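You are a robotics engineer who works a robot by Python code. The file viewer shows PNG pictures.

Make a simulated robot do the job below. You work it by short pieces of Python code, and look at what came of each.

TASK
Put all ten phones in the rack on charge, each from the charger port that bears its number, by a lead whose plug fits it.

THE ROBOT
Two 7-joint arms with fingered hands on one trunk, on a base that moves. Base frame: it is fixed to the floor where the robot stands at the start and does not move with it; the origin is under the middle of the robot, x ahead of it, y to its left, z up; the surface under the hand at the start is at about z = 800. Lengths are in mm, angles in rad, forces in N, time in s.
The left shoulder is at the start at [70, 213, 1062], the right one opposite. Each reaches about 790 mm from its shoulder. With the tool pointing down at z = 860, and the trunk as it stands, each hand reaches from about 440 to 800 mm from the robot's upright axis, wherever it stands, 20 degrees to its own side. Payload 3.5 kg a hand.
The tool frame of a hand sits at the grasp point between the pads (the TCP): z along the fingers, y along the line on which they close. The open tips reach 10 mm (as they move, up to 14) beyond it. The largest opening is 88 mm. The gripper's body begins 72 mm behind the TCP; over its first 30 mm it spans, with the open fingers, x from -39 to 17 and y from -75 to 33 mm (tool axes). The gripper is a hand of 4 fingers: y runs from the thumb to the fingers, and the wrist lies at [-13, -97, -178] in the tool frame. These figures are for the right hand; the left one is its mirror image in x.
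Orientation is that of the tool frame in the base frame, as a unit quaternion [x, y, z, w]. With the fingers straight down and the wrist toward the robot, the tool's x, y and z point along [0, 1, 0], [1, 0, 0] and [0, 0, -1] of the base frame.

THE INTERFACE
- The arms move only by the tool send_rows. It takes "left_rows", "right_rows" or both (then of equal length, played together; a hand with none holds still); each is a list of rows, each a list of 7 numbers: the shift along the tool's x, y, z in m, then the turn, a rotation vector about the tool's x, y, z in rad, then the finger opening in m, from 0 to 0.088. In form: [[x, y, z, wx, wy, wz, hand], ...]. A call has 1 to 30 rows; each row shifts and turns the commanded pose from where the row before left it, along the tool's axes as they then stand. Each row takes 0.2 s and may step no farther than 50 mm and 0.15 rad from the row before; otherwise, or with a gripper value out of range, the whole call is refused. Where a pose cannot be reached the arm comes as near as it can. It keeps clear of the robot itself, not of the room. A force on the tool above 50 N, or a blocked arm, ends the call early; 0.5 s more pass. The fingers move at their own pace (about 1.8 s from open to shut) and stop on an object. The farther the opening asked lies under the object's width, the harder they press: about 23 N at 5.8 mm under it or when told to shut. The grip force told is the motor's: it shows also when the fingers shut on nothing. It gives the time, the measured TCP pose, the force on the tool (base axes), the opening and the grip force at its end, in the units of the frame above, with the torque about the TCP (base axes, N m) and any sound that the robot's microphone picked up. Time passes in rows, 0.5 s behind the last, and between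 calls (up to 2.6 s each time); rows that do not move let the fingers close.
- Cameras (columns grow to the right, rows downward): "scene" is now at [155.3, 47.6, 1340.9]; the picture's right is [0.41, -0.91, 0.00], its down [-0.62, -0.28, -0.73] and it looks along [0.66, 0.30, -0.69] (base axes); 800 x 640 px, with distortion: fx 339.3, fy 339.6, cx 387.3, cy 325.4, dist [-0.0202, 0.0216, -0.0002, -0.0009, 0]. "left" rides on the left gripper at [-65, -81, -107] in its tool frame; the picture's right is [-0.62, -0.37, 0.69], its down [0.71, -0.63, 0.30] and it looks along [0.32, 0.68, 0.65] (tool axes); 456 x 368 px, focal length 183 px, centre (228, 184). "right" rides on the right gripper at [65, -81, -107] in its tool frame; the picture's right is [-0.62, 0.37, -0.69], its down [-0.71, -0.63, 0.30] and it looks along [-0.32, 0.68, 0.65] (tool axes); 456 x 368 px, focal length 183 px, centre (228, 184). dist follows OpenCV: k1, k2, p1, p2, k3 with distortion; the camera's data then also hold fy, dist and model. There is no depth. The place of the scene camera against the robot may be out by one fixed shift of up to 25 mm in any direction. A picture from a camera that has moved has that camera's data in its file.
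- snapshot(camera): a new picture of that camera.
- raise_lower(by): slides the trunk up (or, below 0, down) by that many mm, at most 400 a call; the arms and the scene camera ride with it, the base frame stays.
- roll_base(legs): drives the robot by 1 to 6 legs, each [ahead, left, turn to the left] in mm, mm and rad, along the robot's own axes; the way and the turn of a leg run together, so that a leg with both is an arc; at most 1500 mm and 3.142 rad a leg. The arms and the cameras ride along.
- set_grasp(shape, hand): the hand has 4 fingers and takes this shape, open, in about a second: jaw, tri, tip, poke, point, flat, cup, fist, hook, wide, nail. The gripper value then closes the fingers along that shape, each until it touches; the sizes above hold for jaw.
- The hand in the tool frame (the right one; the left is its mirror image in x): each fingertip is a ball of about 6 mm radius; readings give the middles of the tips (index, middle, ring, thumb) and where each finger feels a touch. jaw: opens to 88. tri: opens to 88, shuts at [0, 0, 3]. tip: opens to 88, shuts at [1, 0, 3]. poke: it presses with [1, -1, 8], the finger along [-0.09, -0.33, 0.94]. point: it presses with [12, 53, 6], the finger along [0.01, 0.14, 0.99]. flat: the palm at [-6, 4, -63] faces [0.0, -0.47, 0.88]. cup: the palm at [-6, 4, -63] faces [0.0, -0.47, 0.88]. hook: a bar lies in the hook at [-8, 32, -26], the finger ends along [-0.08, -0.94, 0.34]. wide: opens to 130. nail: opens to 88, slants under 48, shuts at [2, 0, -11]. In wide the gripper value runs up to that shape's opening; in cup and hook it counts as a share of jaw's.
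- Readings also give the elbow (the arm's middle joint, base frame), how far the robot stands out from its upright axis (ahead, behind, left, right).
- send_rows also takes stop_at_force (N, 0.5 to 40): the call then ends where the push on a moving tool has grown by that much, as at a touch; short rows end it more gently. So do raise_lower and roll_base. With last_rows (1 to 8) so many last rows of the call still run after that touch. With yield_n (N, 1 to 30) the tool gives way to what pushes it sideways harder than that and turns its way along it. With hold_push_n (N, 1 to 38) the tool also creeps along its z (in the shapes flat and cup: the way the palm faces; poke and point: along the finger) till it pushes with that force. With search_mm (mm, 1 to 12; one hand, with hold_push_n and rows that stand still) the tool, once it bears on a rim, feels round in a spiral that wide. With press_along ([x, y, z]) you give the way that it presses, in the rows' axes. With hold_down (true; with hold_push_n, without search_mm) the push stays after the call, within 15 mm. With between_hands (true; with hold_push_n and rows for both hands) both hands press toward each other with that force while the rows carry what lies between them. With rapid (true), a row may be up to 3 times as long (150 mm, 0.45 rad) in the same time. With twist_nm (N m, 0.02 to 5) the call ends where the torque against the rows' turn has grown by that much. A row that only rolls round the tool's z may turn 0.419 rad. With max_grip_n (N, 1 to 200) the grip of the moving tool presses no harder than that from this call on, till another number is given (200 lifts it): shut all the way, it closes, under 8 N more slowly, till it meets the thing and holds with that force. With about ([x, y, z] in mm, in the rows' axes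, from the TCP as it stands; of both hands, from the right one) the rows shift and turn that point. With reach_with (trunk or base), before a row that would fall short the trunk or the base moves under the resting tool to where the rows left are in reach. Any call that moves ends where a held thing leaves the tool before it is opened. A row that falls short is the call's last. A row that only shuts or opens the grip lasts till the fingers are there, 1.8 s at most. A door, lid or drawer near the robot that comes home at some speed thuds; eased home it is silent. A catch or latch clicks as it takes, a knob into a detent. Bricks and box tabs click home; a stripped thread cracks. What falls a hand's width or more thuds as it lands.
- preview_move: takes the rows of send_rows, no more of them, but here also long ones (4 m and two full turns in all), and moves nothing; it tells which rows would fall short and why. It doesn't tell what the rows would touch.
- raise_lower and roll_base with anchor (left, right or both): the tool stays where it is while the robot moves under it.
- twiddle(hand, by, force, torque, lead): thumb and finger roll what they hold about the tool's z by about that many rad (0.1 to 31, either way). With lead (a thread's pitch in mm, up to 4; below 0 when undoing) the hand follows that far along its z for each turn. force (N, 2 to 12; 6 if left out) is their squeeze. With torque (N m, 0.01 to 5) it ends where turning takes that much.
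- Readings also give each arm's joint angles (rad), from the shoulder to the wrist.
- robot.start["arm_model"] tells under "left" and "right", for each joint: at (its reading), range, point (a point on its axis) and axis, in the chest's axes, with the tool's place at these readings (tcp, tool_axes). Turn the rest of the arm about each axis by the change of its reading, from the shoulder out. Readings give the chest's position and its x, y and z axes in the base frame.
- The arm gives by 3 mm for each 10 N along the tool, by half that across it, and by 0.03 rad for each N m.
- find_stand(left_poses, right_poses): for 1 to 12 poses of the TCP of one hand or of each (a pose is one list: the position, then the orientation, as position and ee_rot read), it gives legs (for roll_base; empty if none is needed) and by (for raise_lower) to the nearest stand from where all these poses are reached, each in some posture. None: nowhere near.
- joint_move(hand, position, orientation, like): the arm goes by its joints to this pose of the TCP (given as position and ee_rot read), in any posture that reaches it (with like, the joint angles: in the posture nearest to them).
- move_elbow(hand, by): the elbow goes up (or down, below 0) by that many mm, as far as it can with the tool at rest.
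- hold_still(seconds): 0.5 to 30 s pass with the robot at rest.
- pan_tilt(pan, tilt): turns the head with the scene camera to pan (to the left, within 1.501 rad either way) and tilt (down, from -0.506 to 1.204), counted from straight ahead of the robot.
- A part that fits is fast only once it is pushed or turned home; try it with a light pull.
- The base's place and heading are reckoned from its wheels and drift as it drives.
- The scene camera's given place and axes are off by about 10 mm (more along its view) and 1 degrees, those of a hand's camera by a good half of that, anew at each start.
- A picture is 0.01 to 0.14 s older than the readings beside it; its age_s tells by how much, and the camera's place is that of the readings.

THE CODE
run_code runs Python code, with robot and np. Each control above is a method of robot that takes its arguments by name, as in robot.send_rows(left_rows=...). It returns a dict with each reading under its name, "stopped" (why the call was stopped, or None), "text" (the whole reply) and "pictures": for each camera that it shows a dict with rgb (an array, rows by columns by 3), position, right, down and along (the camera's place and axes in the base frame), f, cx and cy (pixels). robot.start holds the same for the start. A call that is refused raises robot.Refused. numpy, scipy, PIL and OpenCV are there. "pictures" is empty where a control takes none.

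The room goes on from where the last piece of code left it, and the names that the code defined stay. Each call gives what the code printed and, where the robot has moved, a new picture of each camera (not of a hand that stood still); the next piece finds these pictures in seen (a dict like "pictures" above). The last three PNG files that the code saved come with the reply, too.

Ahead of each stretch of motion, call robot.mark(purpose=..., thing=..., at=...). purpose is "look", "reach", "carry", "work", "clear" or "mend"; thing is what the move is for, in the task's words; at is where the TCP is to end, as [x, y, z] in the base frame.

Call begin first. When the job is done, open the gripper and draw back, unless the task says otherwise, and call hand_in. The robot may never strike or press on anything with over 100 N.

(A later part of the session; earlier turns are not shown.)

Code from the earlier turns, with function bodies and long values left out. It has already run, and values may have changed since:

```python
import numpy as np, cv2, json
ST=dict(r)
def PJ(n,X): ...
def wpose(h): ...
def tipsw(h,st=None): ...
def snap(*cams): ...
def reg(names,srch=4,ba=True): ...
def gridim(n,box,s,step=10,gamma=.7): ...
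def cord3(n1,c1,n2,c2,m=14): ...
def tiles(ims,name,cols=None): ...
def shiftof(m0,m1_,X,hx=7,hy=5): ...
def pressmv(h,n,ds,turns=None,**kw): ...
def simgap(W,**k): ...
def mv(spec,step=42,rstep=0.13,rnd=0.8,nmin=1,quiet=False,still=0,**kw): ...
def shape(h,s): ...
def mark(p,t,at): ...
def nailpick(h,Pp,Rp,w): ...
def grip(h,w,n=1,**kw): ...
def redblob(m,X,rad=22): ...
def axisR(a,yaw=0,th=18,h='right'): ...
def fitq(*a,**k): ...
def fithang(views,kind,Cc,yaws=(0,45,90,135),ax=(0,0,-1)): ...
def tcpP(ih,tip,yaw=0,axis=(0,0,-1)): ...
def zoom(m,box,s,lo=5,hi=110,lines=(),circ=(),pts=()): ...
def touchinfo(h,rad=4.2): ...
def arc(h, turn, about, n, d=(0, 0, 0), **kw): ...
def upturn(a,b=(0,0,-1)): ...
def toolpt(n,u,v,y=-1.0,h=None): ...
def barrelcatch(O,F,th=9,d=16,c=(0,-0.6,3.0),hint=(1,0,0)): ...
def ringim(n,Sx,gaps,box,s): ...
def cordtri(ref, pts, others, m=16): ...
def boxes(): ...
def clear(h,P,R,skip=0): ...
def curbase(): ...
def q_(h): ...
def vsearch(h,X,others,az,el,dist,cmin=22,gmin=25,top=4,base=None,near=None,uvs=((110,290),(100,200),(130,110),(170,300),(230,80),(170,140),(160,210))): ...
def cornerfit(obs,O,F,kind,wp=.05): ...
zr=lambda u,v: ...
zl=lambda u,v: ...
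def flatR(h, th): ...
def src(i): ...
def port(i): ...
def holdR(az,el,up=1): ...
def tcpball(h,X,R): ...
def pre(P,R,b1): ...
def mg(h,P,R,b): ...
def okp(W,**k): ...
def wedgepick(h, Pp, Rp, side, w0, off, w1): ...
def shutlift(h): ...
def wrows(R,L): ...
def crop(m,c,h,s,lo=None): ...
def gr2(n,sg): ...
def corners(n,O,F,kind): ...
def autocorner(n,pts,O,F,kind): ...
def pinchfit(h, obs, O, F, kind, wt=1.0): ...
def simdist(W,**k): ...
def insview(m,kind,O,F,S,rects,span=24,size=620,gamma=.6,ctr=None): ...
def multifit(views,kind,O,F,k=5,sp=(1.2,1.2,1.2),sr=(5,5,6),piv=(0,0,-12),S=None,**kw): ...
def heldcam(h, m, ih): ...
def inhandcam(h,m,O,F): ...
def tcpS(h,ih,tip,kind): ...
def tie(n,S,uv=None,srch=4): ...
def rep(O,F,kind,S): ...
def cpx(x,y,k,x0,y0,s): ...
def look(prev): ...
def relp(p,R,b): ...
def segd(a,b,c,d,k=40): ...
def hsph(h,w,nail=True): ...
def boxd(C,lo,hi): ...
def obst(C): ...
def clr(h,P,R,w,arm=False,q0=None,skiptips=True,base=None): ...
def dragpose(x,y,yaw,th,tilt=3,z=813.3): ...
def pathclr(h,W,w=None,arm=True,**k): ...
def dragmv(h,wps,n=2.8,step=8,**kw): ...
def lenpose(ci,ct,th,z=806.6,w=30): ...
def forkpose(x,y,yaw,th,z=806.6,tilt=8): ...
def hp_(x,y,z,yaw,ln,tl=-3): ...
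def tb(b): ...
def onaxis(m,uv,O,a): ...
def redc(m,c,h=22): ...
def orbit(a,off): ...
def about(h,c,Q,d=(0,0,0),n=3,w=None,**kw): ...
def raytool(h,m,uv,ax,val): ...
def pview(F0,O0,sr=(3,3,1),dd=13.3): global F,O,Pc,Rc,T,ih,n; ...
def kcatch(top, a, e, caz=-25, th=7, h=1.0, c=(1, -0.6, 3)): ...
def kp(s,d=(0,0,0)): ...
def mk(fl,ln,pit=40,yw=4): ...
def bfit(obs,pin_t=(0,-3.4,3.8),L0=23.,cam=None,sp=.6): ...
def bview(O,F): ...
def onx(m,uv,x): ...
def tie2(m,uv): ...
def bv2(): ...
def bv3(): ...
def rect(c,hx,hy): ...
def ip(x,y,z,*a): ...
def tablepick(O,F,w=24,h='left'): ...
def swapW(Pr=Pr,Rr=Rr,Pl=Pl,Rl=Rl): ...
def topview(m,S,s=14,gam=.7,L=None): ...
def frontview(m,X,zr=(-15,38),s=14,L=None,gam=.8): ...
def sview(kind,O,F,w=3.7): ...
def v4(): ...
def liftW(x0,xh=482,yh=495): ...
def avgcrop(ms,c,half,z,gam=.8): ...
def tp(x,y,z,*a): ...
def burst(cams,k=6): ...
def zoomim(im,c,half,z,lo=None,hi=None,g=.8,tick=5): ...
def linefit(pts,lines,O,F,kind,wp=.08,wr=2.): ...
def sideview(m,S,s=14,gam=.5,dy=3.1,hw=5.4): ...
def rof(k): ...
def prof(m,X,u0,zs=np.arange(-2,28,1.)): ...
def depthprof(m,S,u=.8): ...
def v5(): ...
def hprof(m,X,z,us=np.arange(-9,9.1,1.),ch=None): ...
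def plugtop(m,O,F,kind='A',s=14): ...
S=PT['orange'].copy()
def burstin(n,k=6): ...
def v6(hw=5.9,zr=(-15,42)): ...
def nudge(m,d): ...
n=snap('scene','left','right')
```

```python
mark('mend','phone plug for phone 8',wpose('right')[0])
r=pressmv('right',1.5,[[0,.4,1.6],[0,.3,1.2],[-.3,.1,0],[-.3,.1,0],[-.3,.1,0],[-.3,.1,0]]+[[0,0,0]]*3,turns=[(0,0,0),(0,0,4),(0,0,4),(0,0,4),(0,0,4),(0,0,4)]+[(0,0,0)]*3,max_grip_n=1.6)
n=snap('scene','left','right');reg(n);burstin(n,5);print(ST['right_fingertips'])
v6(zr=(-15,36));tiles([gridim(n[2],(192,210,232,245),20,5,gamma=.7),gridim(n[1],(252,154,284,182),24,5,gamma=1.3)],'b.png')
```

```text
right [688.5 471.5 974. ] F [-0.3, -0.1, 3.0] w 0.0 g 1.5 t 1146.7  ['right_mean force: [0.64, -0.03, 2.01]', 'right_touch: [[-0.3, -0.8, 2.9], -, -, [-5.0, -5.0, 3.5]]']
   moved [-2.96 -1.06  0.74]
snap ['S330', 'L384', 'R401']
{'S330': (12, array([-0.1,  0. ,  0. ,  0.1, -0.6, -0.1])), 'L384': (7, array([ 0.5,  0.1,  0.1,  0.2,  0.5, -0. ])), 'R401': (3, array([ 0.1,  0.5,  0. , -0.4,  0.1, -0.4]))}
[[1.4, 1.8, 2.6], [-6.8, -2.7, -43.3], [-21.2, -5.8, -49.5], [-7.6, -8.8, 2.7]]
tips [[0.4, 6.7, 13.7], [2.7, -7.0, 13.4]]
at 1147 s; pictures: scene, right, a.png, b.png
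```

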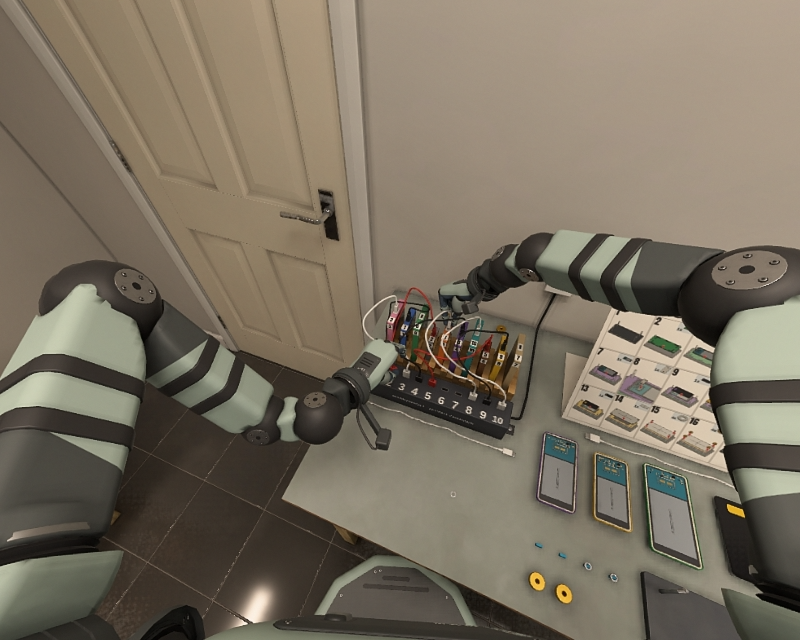

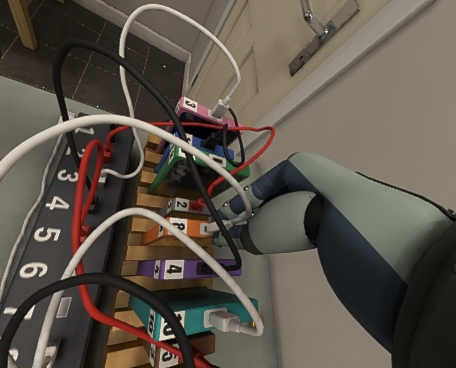

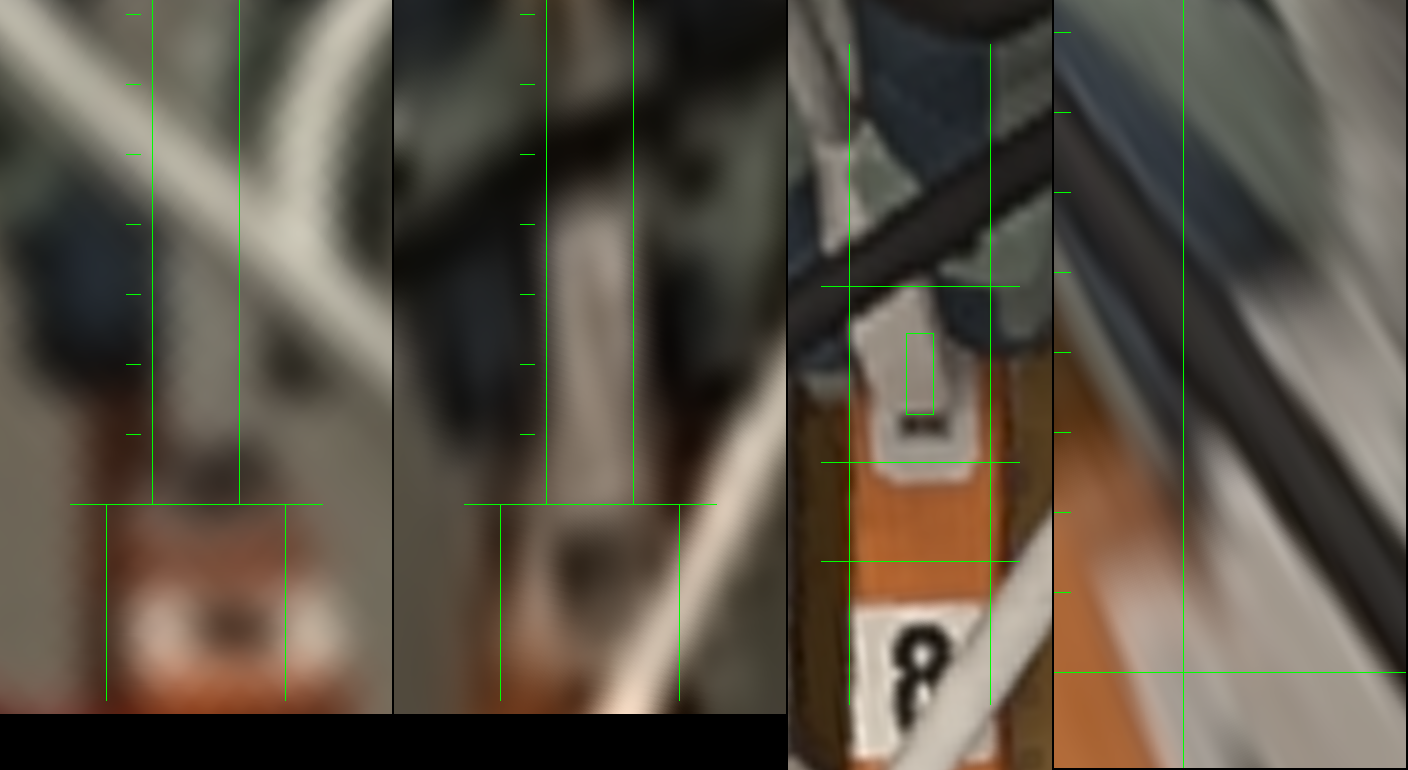

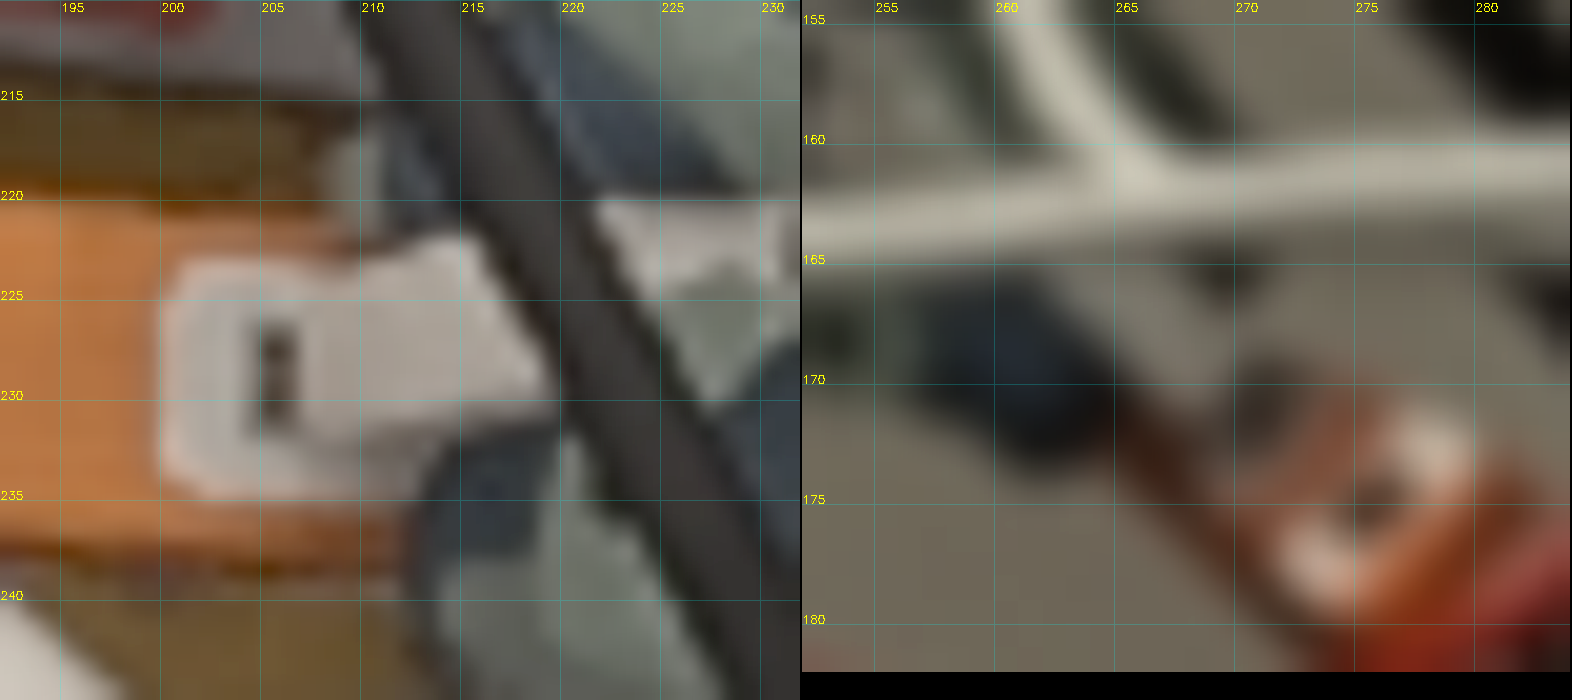

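```python
r=pressmv('right',1.4,[[-.15,0,.2]]*5+[[0,0,0]]*3,turns=[(0,0,3.6)]*5+[(0,0,0)]*3,max_grip_n=1.3)
n=snap('scene','left','right');reg(n);burstin(n,5);print(ST['right_fingertips'])
v6(zr=(-15,36));tiles([gridim(n[2],(192,210,232,245),20,5,gamma=.7),gridim(n[1],(252,154,284,182),24,5,gamma=1.3)],'b.png')
```

```text
right [688.5 471.8 976.1] F [0.5, -0.4, 1.2] w 0.0 g 1.5 t 1148.5  ['right_mean force: [0.13, -0.32, 1.39]', 'right_touch: [[0.7, 0.0, 4.3], -, -, [-4.9, -5.2, 2.8]]']
   moved [-0.37  0.45  1.62]
snap ['S331', 'L385', 'R402']
{'S331': (12, array([-0.1,  0. ,  0. , -0. , -0.6, -0.1])), 'L385': (7, array([ 0.5,  0. ,  0.1,  0.2,  0.5, -0. ])), 'R402': (1, array([ 0.1,  0.4,  0. , -0.3,  0.1, -0.3]))}
[[2.2, 2.8, 3.5], [-7.5, -3.2, -42.1], [-20.5, -5.6, -48.8], [-6.1, -8.6, 3.7]]
tips [[-1.3, 7.8, 14.4], [4.2, -5.1, 14.3]]
at 1149 s; pictures: scene, right, a.png, b.png
```

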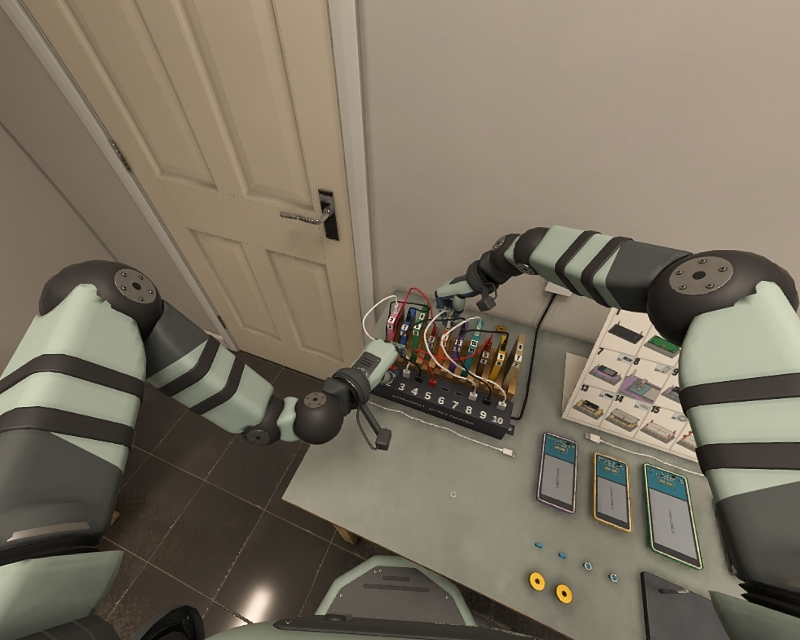

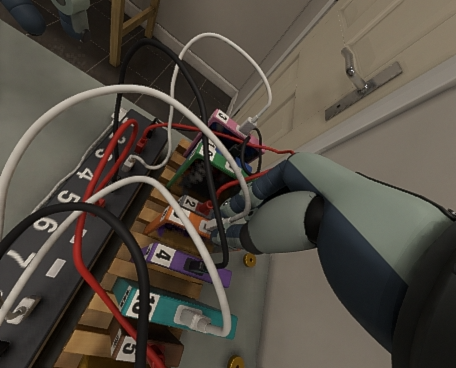

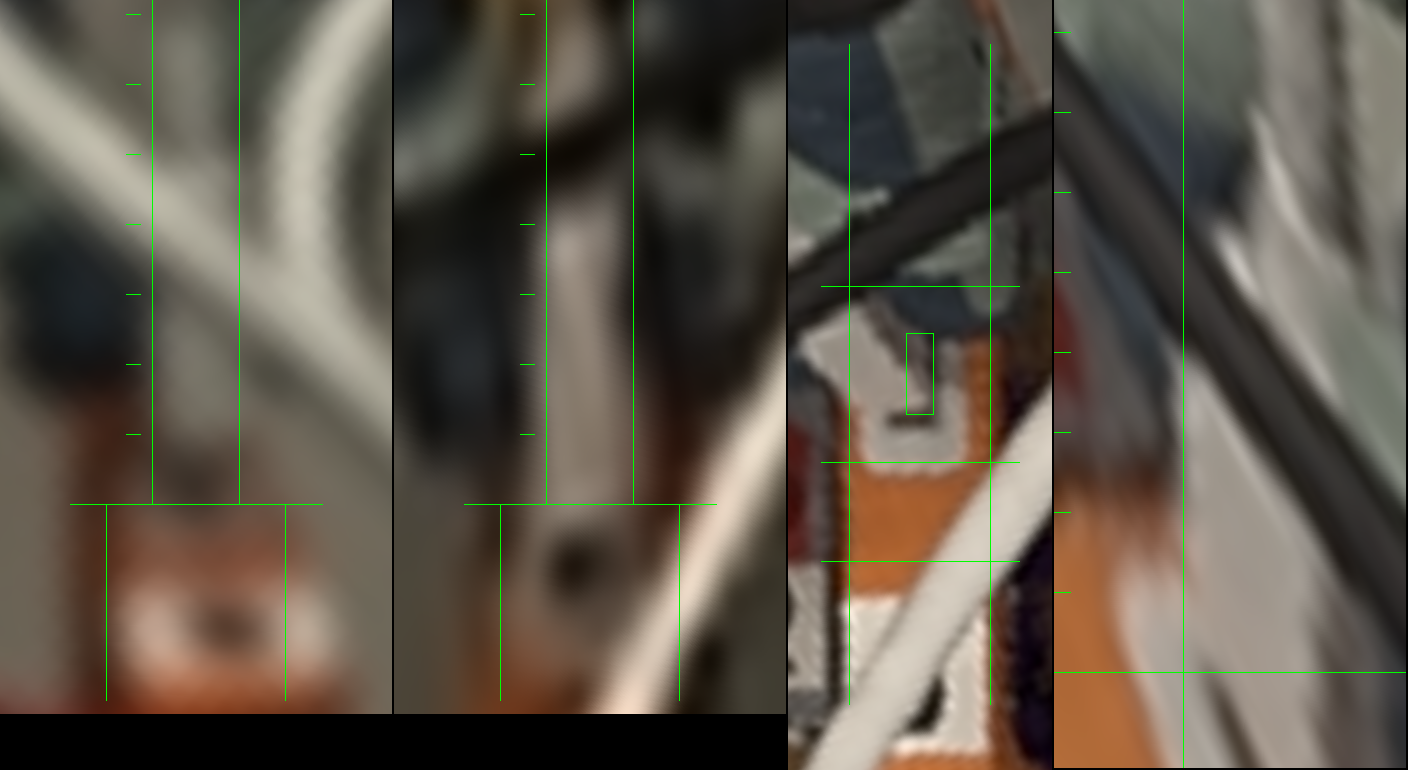

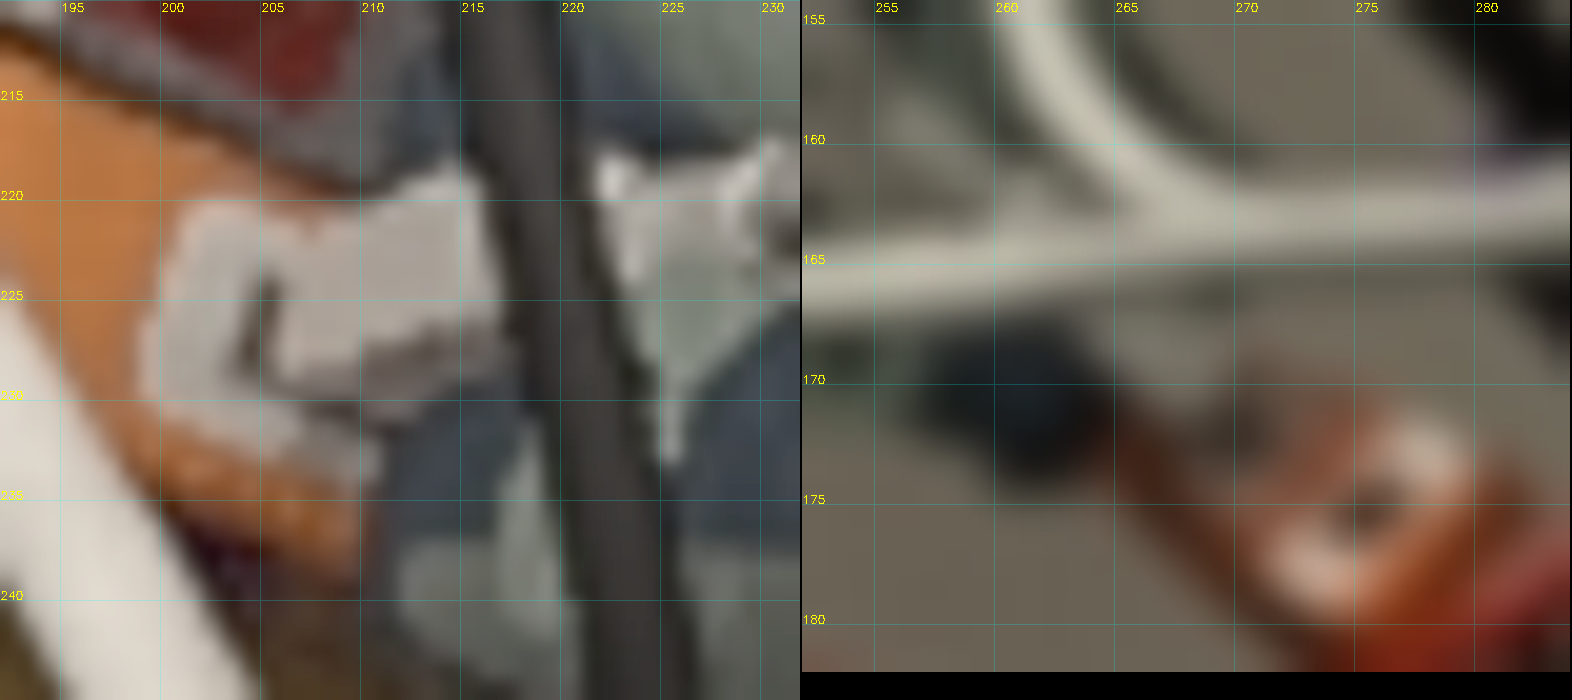

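```python
tiles([gridim(n[0],(400,280,520,410),8,10,gamma=.9),gridim(n[1],(200,100,456,260),5,10,gamma=1.)],'a.png')
tiles([gridim(n[2],(0,20,300,368),4,20,gamma=.8)],'b.png')
```

```text
at 1149 s; pictures: a.png, b.png
```

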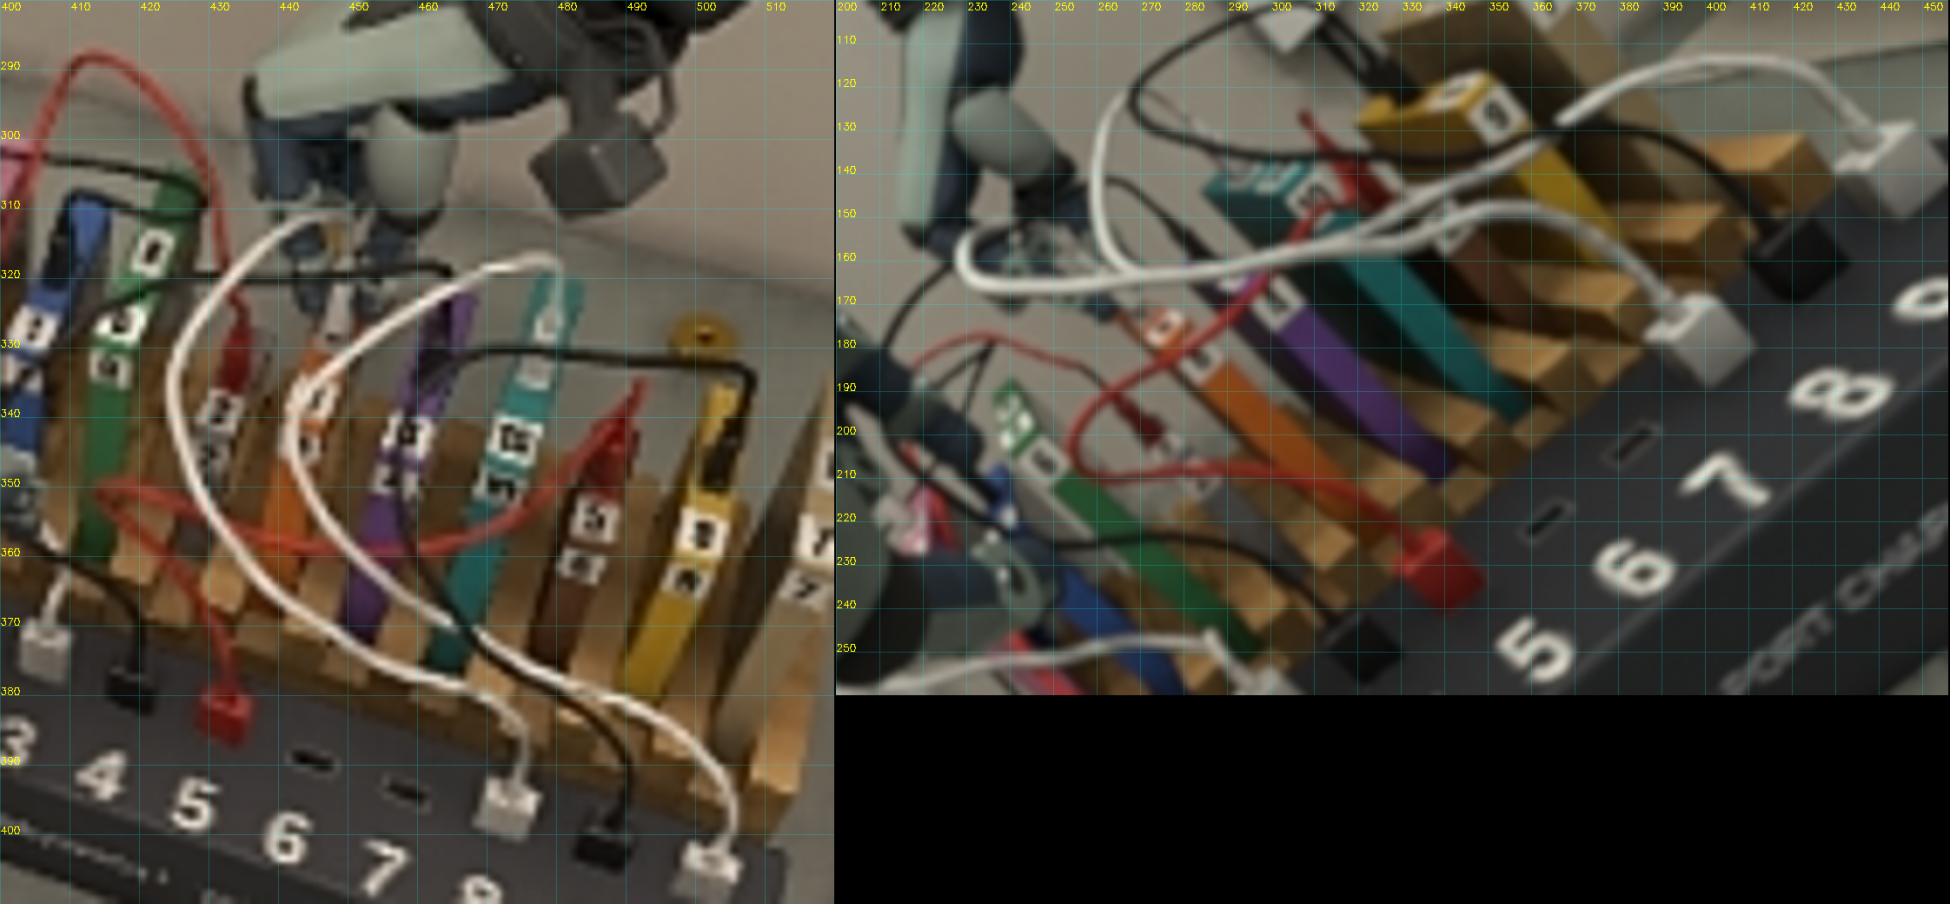

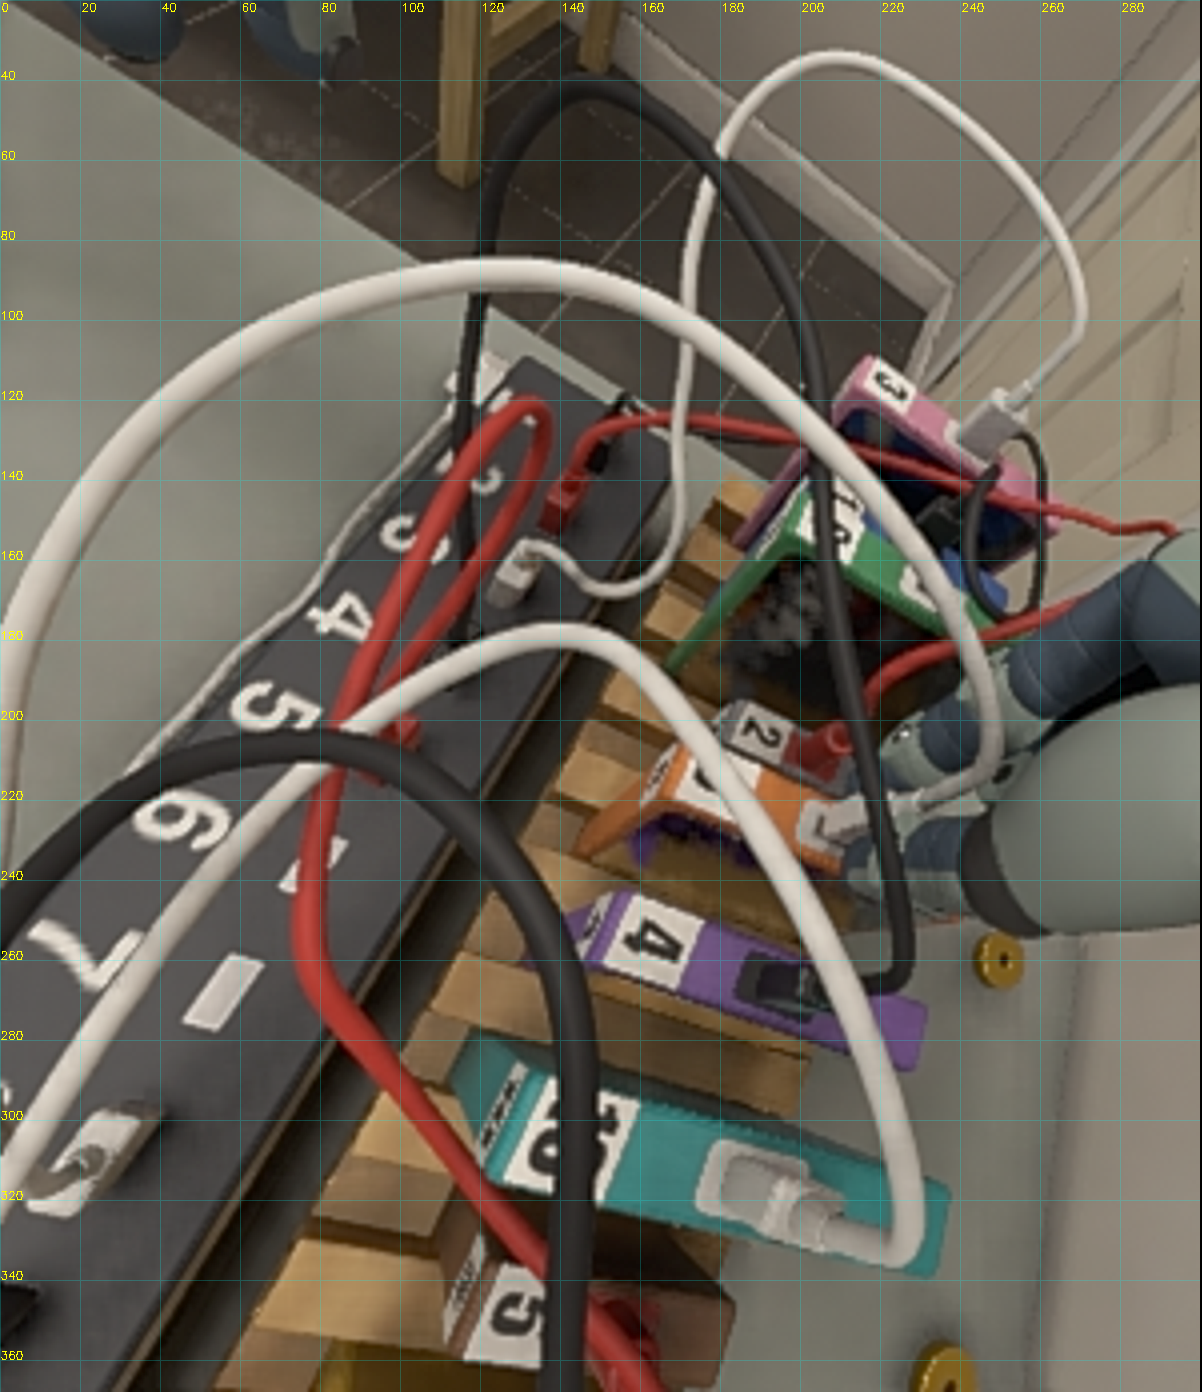

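```python
cR=[(226,221),(243,215),(248,205),(244,185),(230,158),(205,128),(175,102),(150,91),(125,88),(95,93),(60,110),(30,135),(8,170),(1,205)]
cL=[(256,158),(246,154.5),(236,153.5),(229.5,157),(230,163),(238,166),(255,165),(270,163),(300,159)]
cS=[(449,318),(449.7,314),(449,311),(444,312),(437,315.5),(430,322),(425.5,331),(425,338),(428,349),(433,358),(441,367)]
W8=cord3(n[2],cR,n[1],cL,16);print(np.c_[W8[:,:3]-S,W8[:,3:]].round(1))
print([PJ(n[0],p).round(1).tolist() for p in W8[:,:3]])
bR=[(205,266),(225,264),(225,245),(215,200),(208,160),(203,110),(190,78),(170,52),(147,42),(128,53),(120,90)]
bS=[(462,329),(462.5,319),(455,319),(440,320),(428,320),(420,321.5),(410,325),(402,331),(397,340)]
B4=cord3(n[2],bR[:9],n[0],bS,12);print(np.c_[B4[:,:3]-S,B4[:,3:]].round(1))
tR=[(205,326),(224,333),(226,310),(210,270),(180,215),(160,186),(140,179),(110,188),(85,204),(55,238),(25,280)]
tL=[(283,137),(275,126),(267,121),(261,130),(259,145),(262,158),(270,163),(300,159),(330,150)]
W10=cord3(n[2],tR,n[1],tL,12);print(np.c_[W10[:,:3]-S,W10[:,3:]].round(1))
```

```text
[[  -3.7   -0.4   34.7    1.5    0. ]
 [   0.5    7.4   50.1    0.2   17.8]
 [ -14.2   14.7   61.6    0.1   37.8]
 [ -28.8   20.2   66.9    0.2   54.3]
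 [ -42.8   23.9   69.2    0.    68.9]
 [ -56.1   28.7   68.2    0.1   83.1]
 [ -68.8   28.3   69.4    0.7   95.9]
 [ -81.4   29.6   65.     0.   109.3]
 [ -92.4   26.1   59.9    0.   121.9]
 [-101.1   19.4   54.2    0.1  134.2]
 [-107.3   11.    48.3    0.   146.2]
 [-111.9    2.    41.8    0.   158.3]
 [-115.    -7.5   34.8    0.1  170.5]
 [-116.4  -17.4   27.     0.1  183.2]
 [-113.7  -25.6   21.8    5.3  193.2]
 [-107.   -31.7   19.4   14.4  202.5]]
[[450.3, 318.2], [448.2, 310.7], [443.3, 311.0], [438.7, 313.5], [434.8, 317.2], [430.2, 321.7], [428.3, 326.2], [425.3, 332.2], [424.9, 338.8], [426.6, 345.2], [429.5, 351.0], [433.1, 356.4], [437.1, 361.5], [441.5, 366.0], [445.8, 367.8], [449.7, 366.8]]
[[   7.3  -27.7   -0.3    0.     0. ]
 [   4.7  -24.8   33.6    0.1   34.2]
 [  -6.6  -13.2   41.7    0.    52.3]
 [ -17.6   -3.6   47.5    0.    68. ]
 [ -28.3    4.8   54.     0.    83.1]
 [ -37.7   13.8   59.8    0.    97.3]
 [ -45.2   25.4   63.3    0.   111.5]
 [ -52.1   54.    51.1    0.   143.4]
 [ -63.2   49.    66.7    0.3  163.3]
 [ -76.    63.6   63.3    0.   183. ]
 [ -89.9   71.3   61.2    0.   199.1]
 [-105.6   75.5   53.4    0.   217. ]]
[[ 42.3 -68.1 -37.9   0.3   0. ]
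 [ -0.4 -53.7  57.5   0.1 105.5]
 [-12.5 -42.4  64.    0.1 123.4]
 [-23.1 -34.3  63.    0.1 136.7]
 [-34.  -24.9  60.    0.1 151.4]
 [-42.3  -3.6  30.    0.1 189.1]
 [-61.1  -1.8  35.9   0.1 208.8]
 [-74.9  -8.8  23.    0.  229. ]
 [-82.6 -22.3  14.7   0.1 246.6]
 [-85.4 -36.9   8.8   0.2 262.7]
 [-85.9 -51.8   1.4   0.1 279.3]
 [-85.5 -62.4  -4.6   6.3 291.5]]
at 1149 s; pictures: none, as the robot has not moved
```

```python
mark('work','phone plug into phone 8',wpose('right')[0]-[0,0,4])
r=pressmv('right',2.5,[[.45,-.12,0]]*5+[[0,0,0]],turns=[(0,0,-4.2)]*5+[(0,0,0)],max_grip_n=1.8)
print(ST['right_fingertips'],(tipsw('right')[[0,3]]-S).round(1).tolist())
r=pressmv('right',5.5,[[0,-.1,-.3]]*2+[[0,0,0]]*5,max_grip_n=2.5)
n=snap('scene','left','right');reg(n);burstin(n,5);print(ST['right_fingertips'])
v6(zr=(-15,36));tiles([gridim(n[2],(192,210,232,245),20,5,gamma=.7),gridim(n[1],(252,154,284,182),24,5,gamma=1.3)],'b.png')
```

```text
right [690.4 470.  974.7] F [-0.6, -0.3, 2.3] w 0.0 g 1.8 t 1150.0  ['right_touch: [[-0.9, -0.5, 3.2], -, -, [-4.6, -5.5, 2.4]]']
   moved [ 1.99 -1.82 -1.4 ]
[[1.0, 3.1, 2.7], [-7.3, -3.3, -42.9], [-20.5, -5.6, -48.8], [-7.4, -8.6, 2.2]] [[3.2, 6.2, 13.5], [3.8, -8.2, 14.1]]
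right [691.1 471.  971.7] F [0.4, 0.7, 5.8] w 0.0 g 2.5 t 1151.8  ['right_mean force: [0.76, 0.37, 4.69]', 'right_touch: [[0.0, -0.5, 3.6], -, -, [-5.3, -6.5, 2.9]]']
   moved [ 0.61  1.   -3.  ]
snap ['S332', 'L386', 'R403']
{'S332': (12, array([-0.1,  0. ,  0. ,  0.1, -0.6, -0.2])), 'L386': (7, array([ 0.5,  0.1, -0. ,  0. ,  0.5,  0. ])), 'R403': (2, array([ 0. ,  0. , -0.1, -0. , -0. , -0. ]))}
[[1.9, 2.4, 3.2], [-7.1, -2.1, -44.2], [-21.8, -5.8, -50.1], [-8.5, -9.7, 3.0]]
tips [[2.9, 7.3, 10.6], [4.9, -8.6, 10.5]]
at 1152 s; pictures: scene, right, a.png, b.png
```

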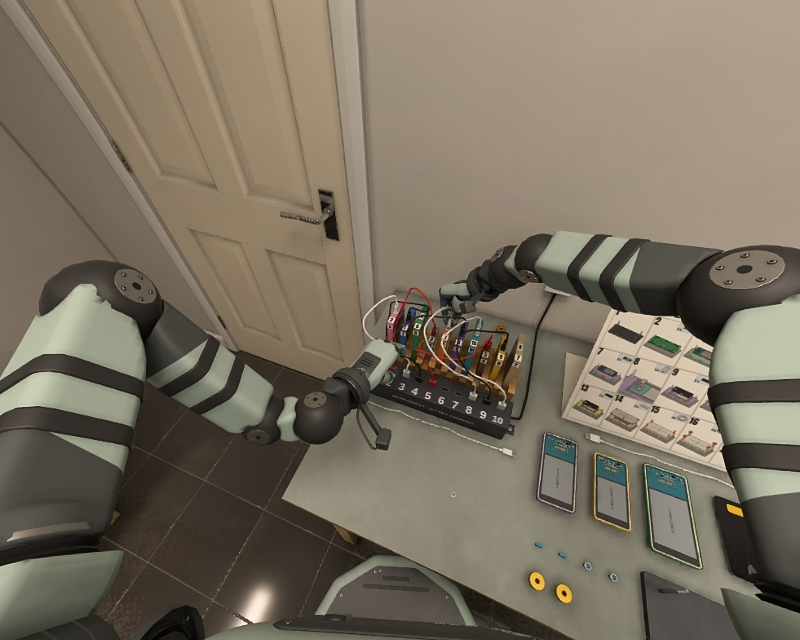

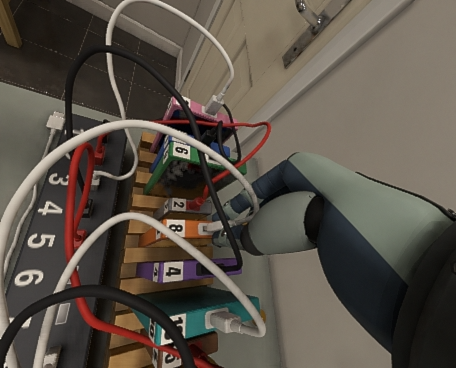

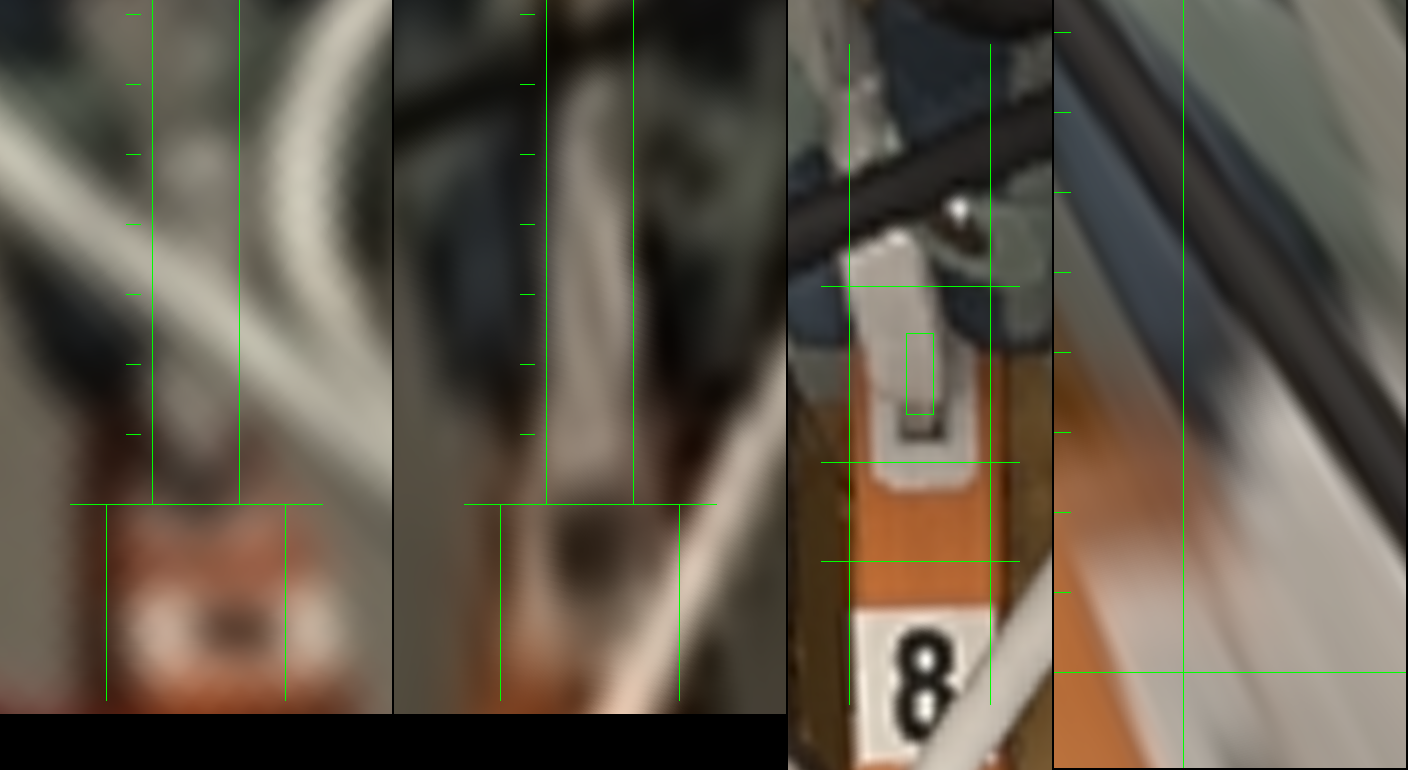

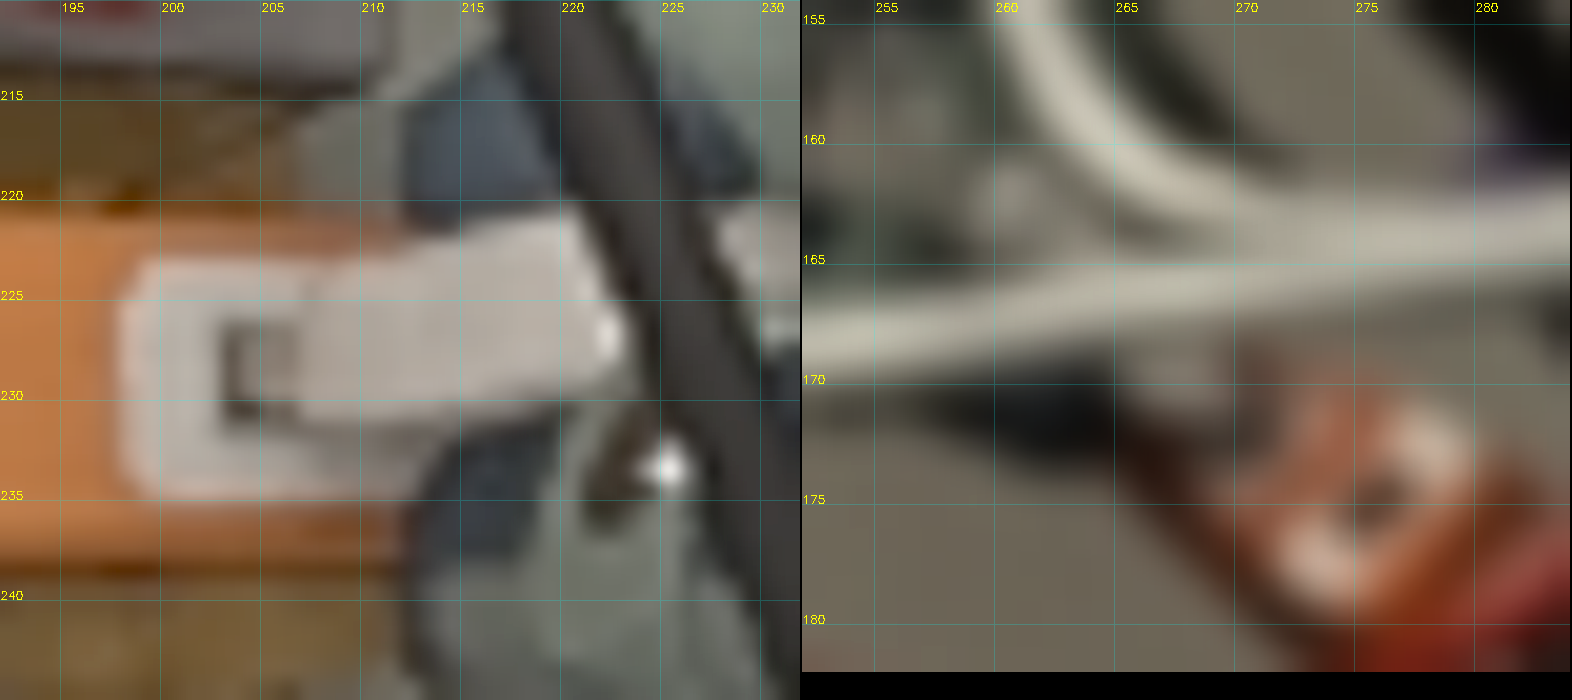

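```python
r=pressmv('right',4.2,[[-.7,-.05,0]]*4+[[0,0,0]]*4,max_grip_n=3.2)
n=snap('scene','left','right');reg(n);burstin(n,5);print(ST['right_fingertips'])
v6(zr=(-15,36));tiles([gridim(n[2],(192,210,232,245),20,5,gamma=.7),gridim(n[1],(252,154,284,182),24,5,gamma=1.3)],'b.png')
```

```text
right [689.2 471.6 973.5] F [1.5, 0.4, 3.6] w 0.0 g 3.4 t 1153.5  ['right_mean force: [1.61, 0.5, 4.08]', 'right_touch: [[-0.6, -0.5, 3.2], -, -, [-4.8, -5.0, 2.7]]']
   moved [-2.22  0.48  1.53]
snap ['S333', 'L387', 'R404']
{'S333': (12, array([-0.1,  0. ,  0. ,  0. , -0.6, -0.1])), 'L387': (7, array([0.5, 0.1, 0.1, 0.1, 0.5, 0. ])), 'R404': (3, array([-0.3,  0.8, -0.4, -0.7, -0.6, -0.6]))}
[[1.0, 2.8, 3.1], [-7.3, -4.3, -44.3], [-21.2, -5.3, -50.2], [-8.5, -9.7, 3.0]]
tips [[1.9, 7.6, 12.4], [2.9, -8.0, 12.4]]
at 1154 s; pictures: scene, a.png, b.png
```

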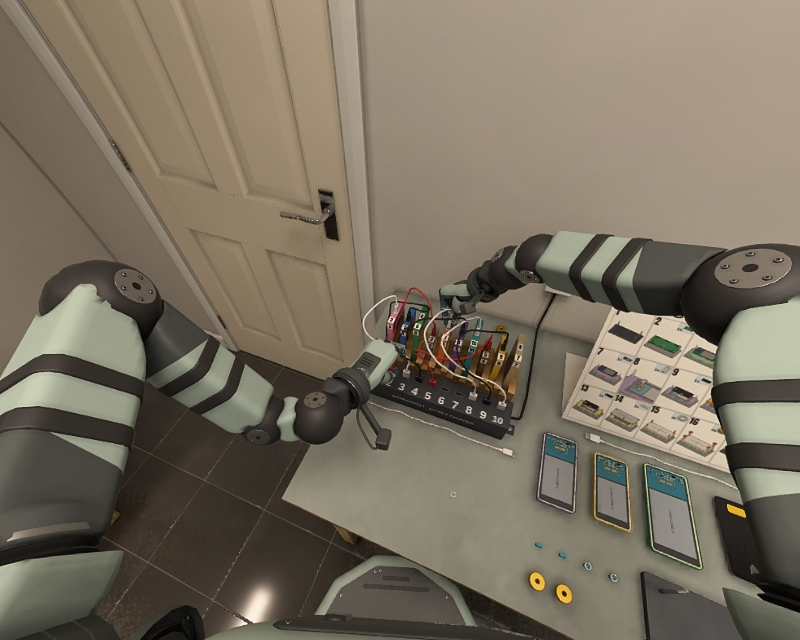

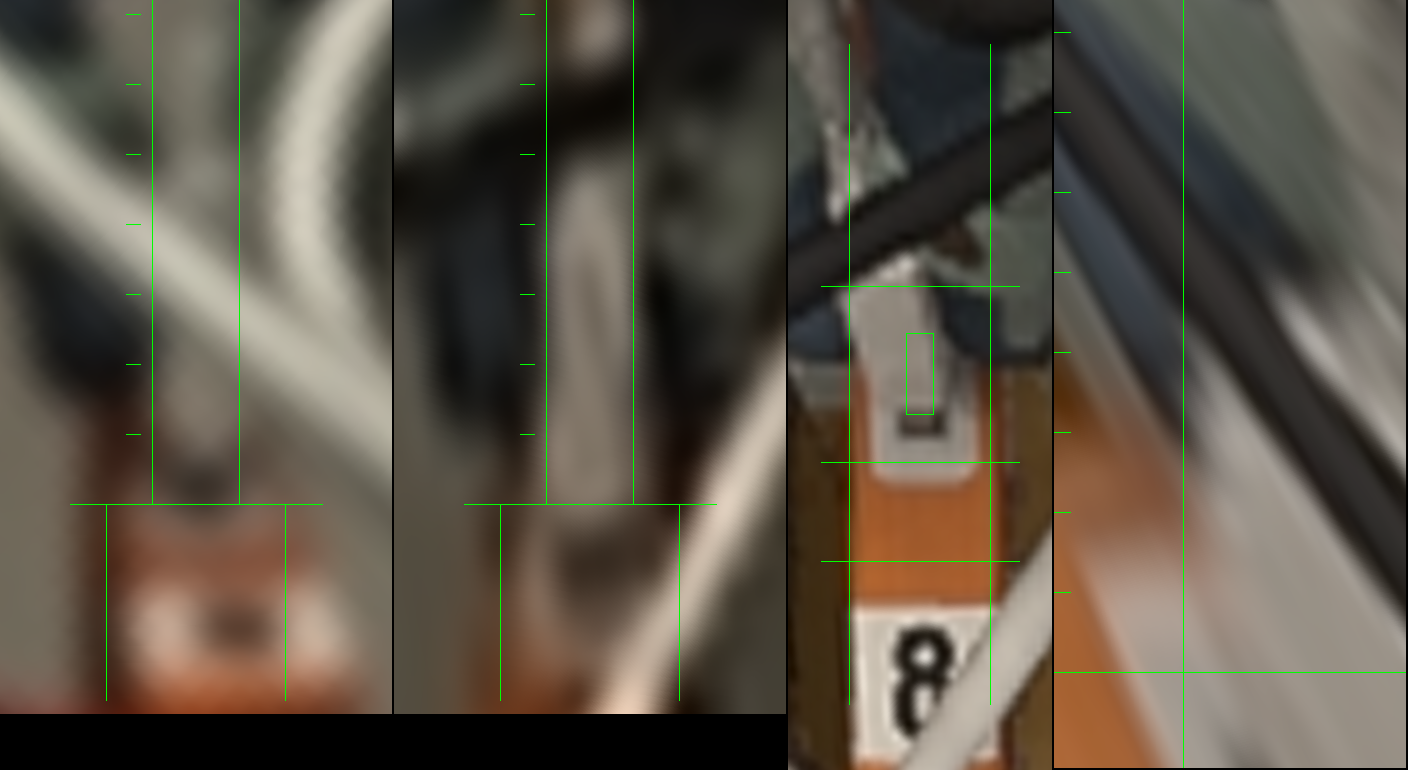

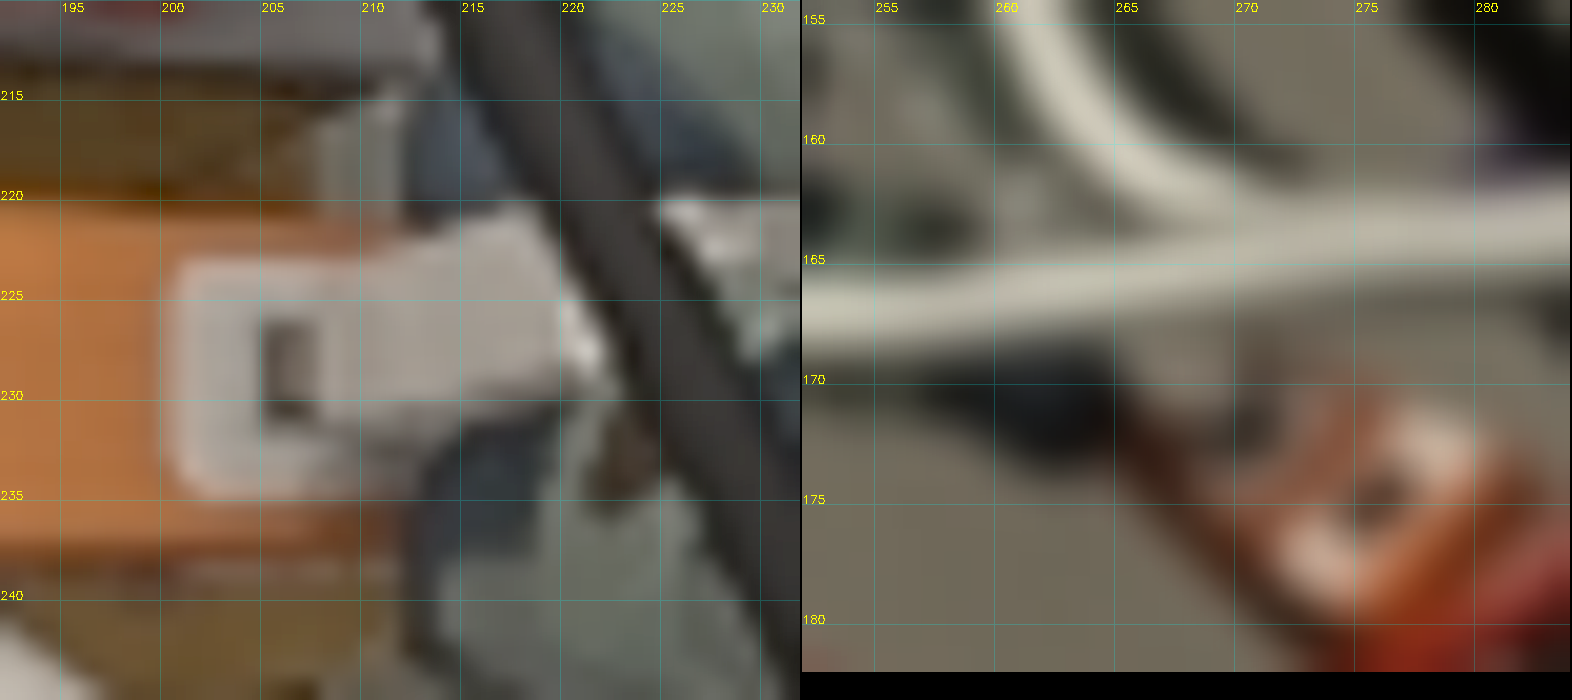

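```python
r=pressmv('right',5.6,[[-.45,-.1,0]]*3+[[0,0,0]]*5,turns=[(.7,0,-1)]*3+[(0,0,0)]*5,max_grip_n=4.2)
n=snap('scene','left','right');reg(n);burstin(n,5);print(ST['right_fingertips'])
v6(zr=(-15,36));tiles([gridim(n[2],(192,210,232,245),20,5,gamma=.7),gridim(n[1],(252,154,284,182),24,5,gamma=1.3)],'b.png')
```

```text
right [688.8 469.1 973. ] F [1.8, -0.1, 5.1] w 0.0 g 3.8 t 1155.3  ['right_mean force: [2.53, 0.03, 5.49]', 'right_touch: [[0.1, 0.1, 3.2], -, -, [-5.2, -4.0, 3.4]]']
   moved [-0.59 -2.58 -0.87]
snap ['S334', 'L388', 'R405']
{'S334': (12, array([-0.1,  0. ,  0. ,  0. , -0.6, -0.1])), 'L388': (7, array([ 0.5,  0.1,  0.2,  0.1,  0.5, -0.1])), 'R405': (3, array([-0. ,  0.1, -0.1, -0.1, -0.1, -0.1]))}
[[3.0, 1.8, 2.8], [-7.4, -2.9, -45.9], [-20.8, -4.8, -52.3], [-8.4, -7.3, 2.6]]
tips [[-1.0, 6.8, 12.8], [2.7, -7.3, 11.7]]
at 1155 s; pictures: scene, right, a.png, b.png
```

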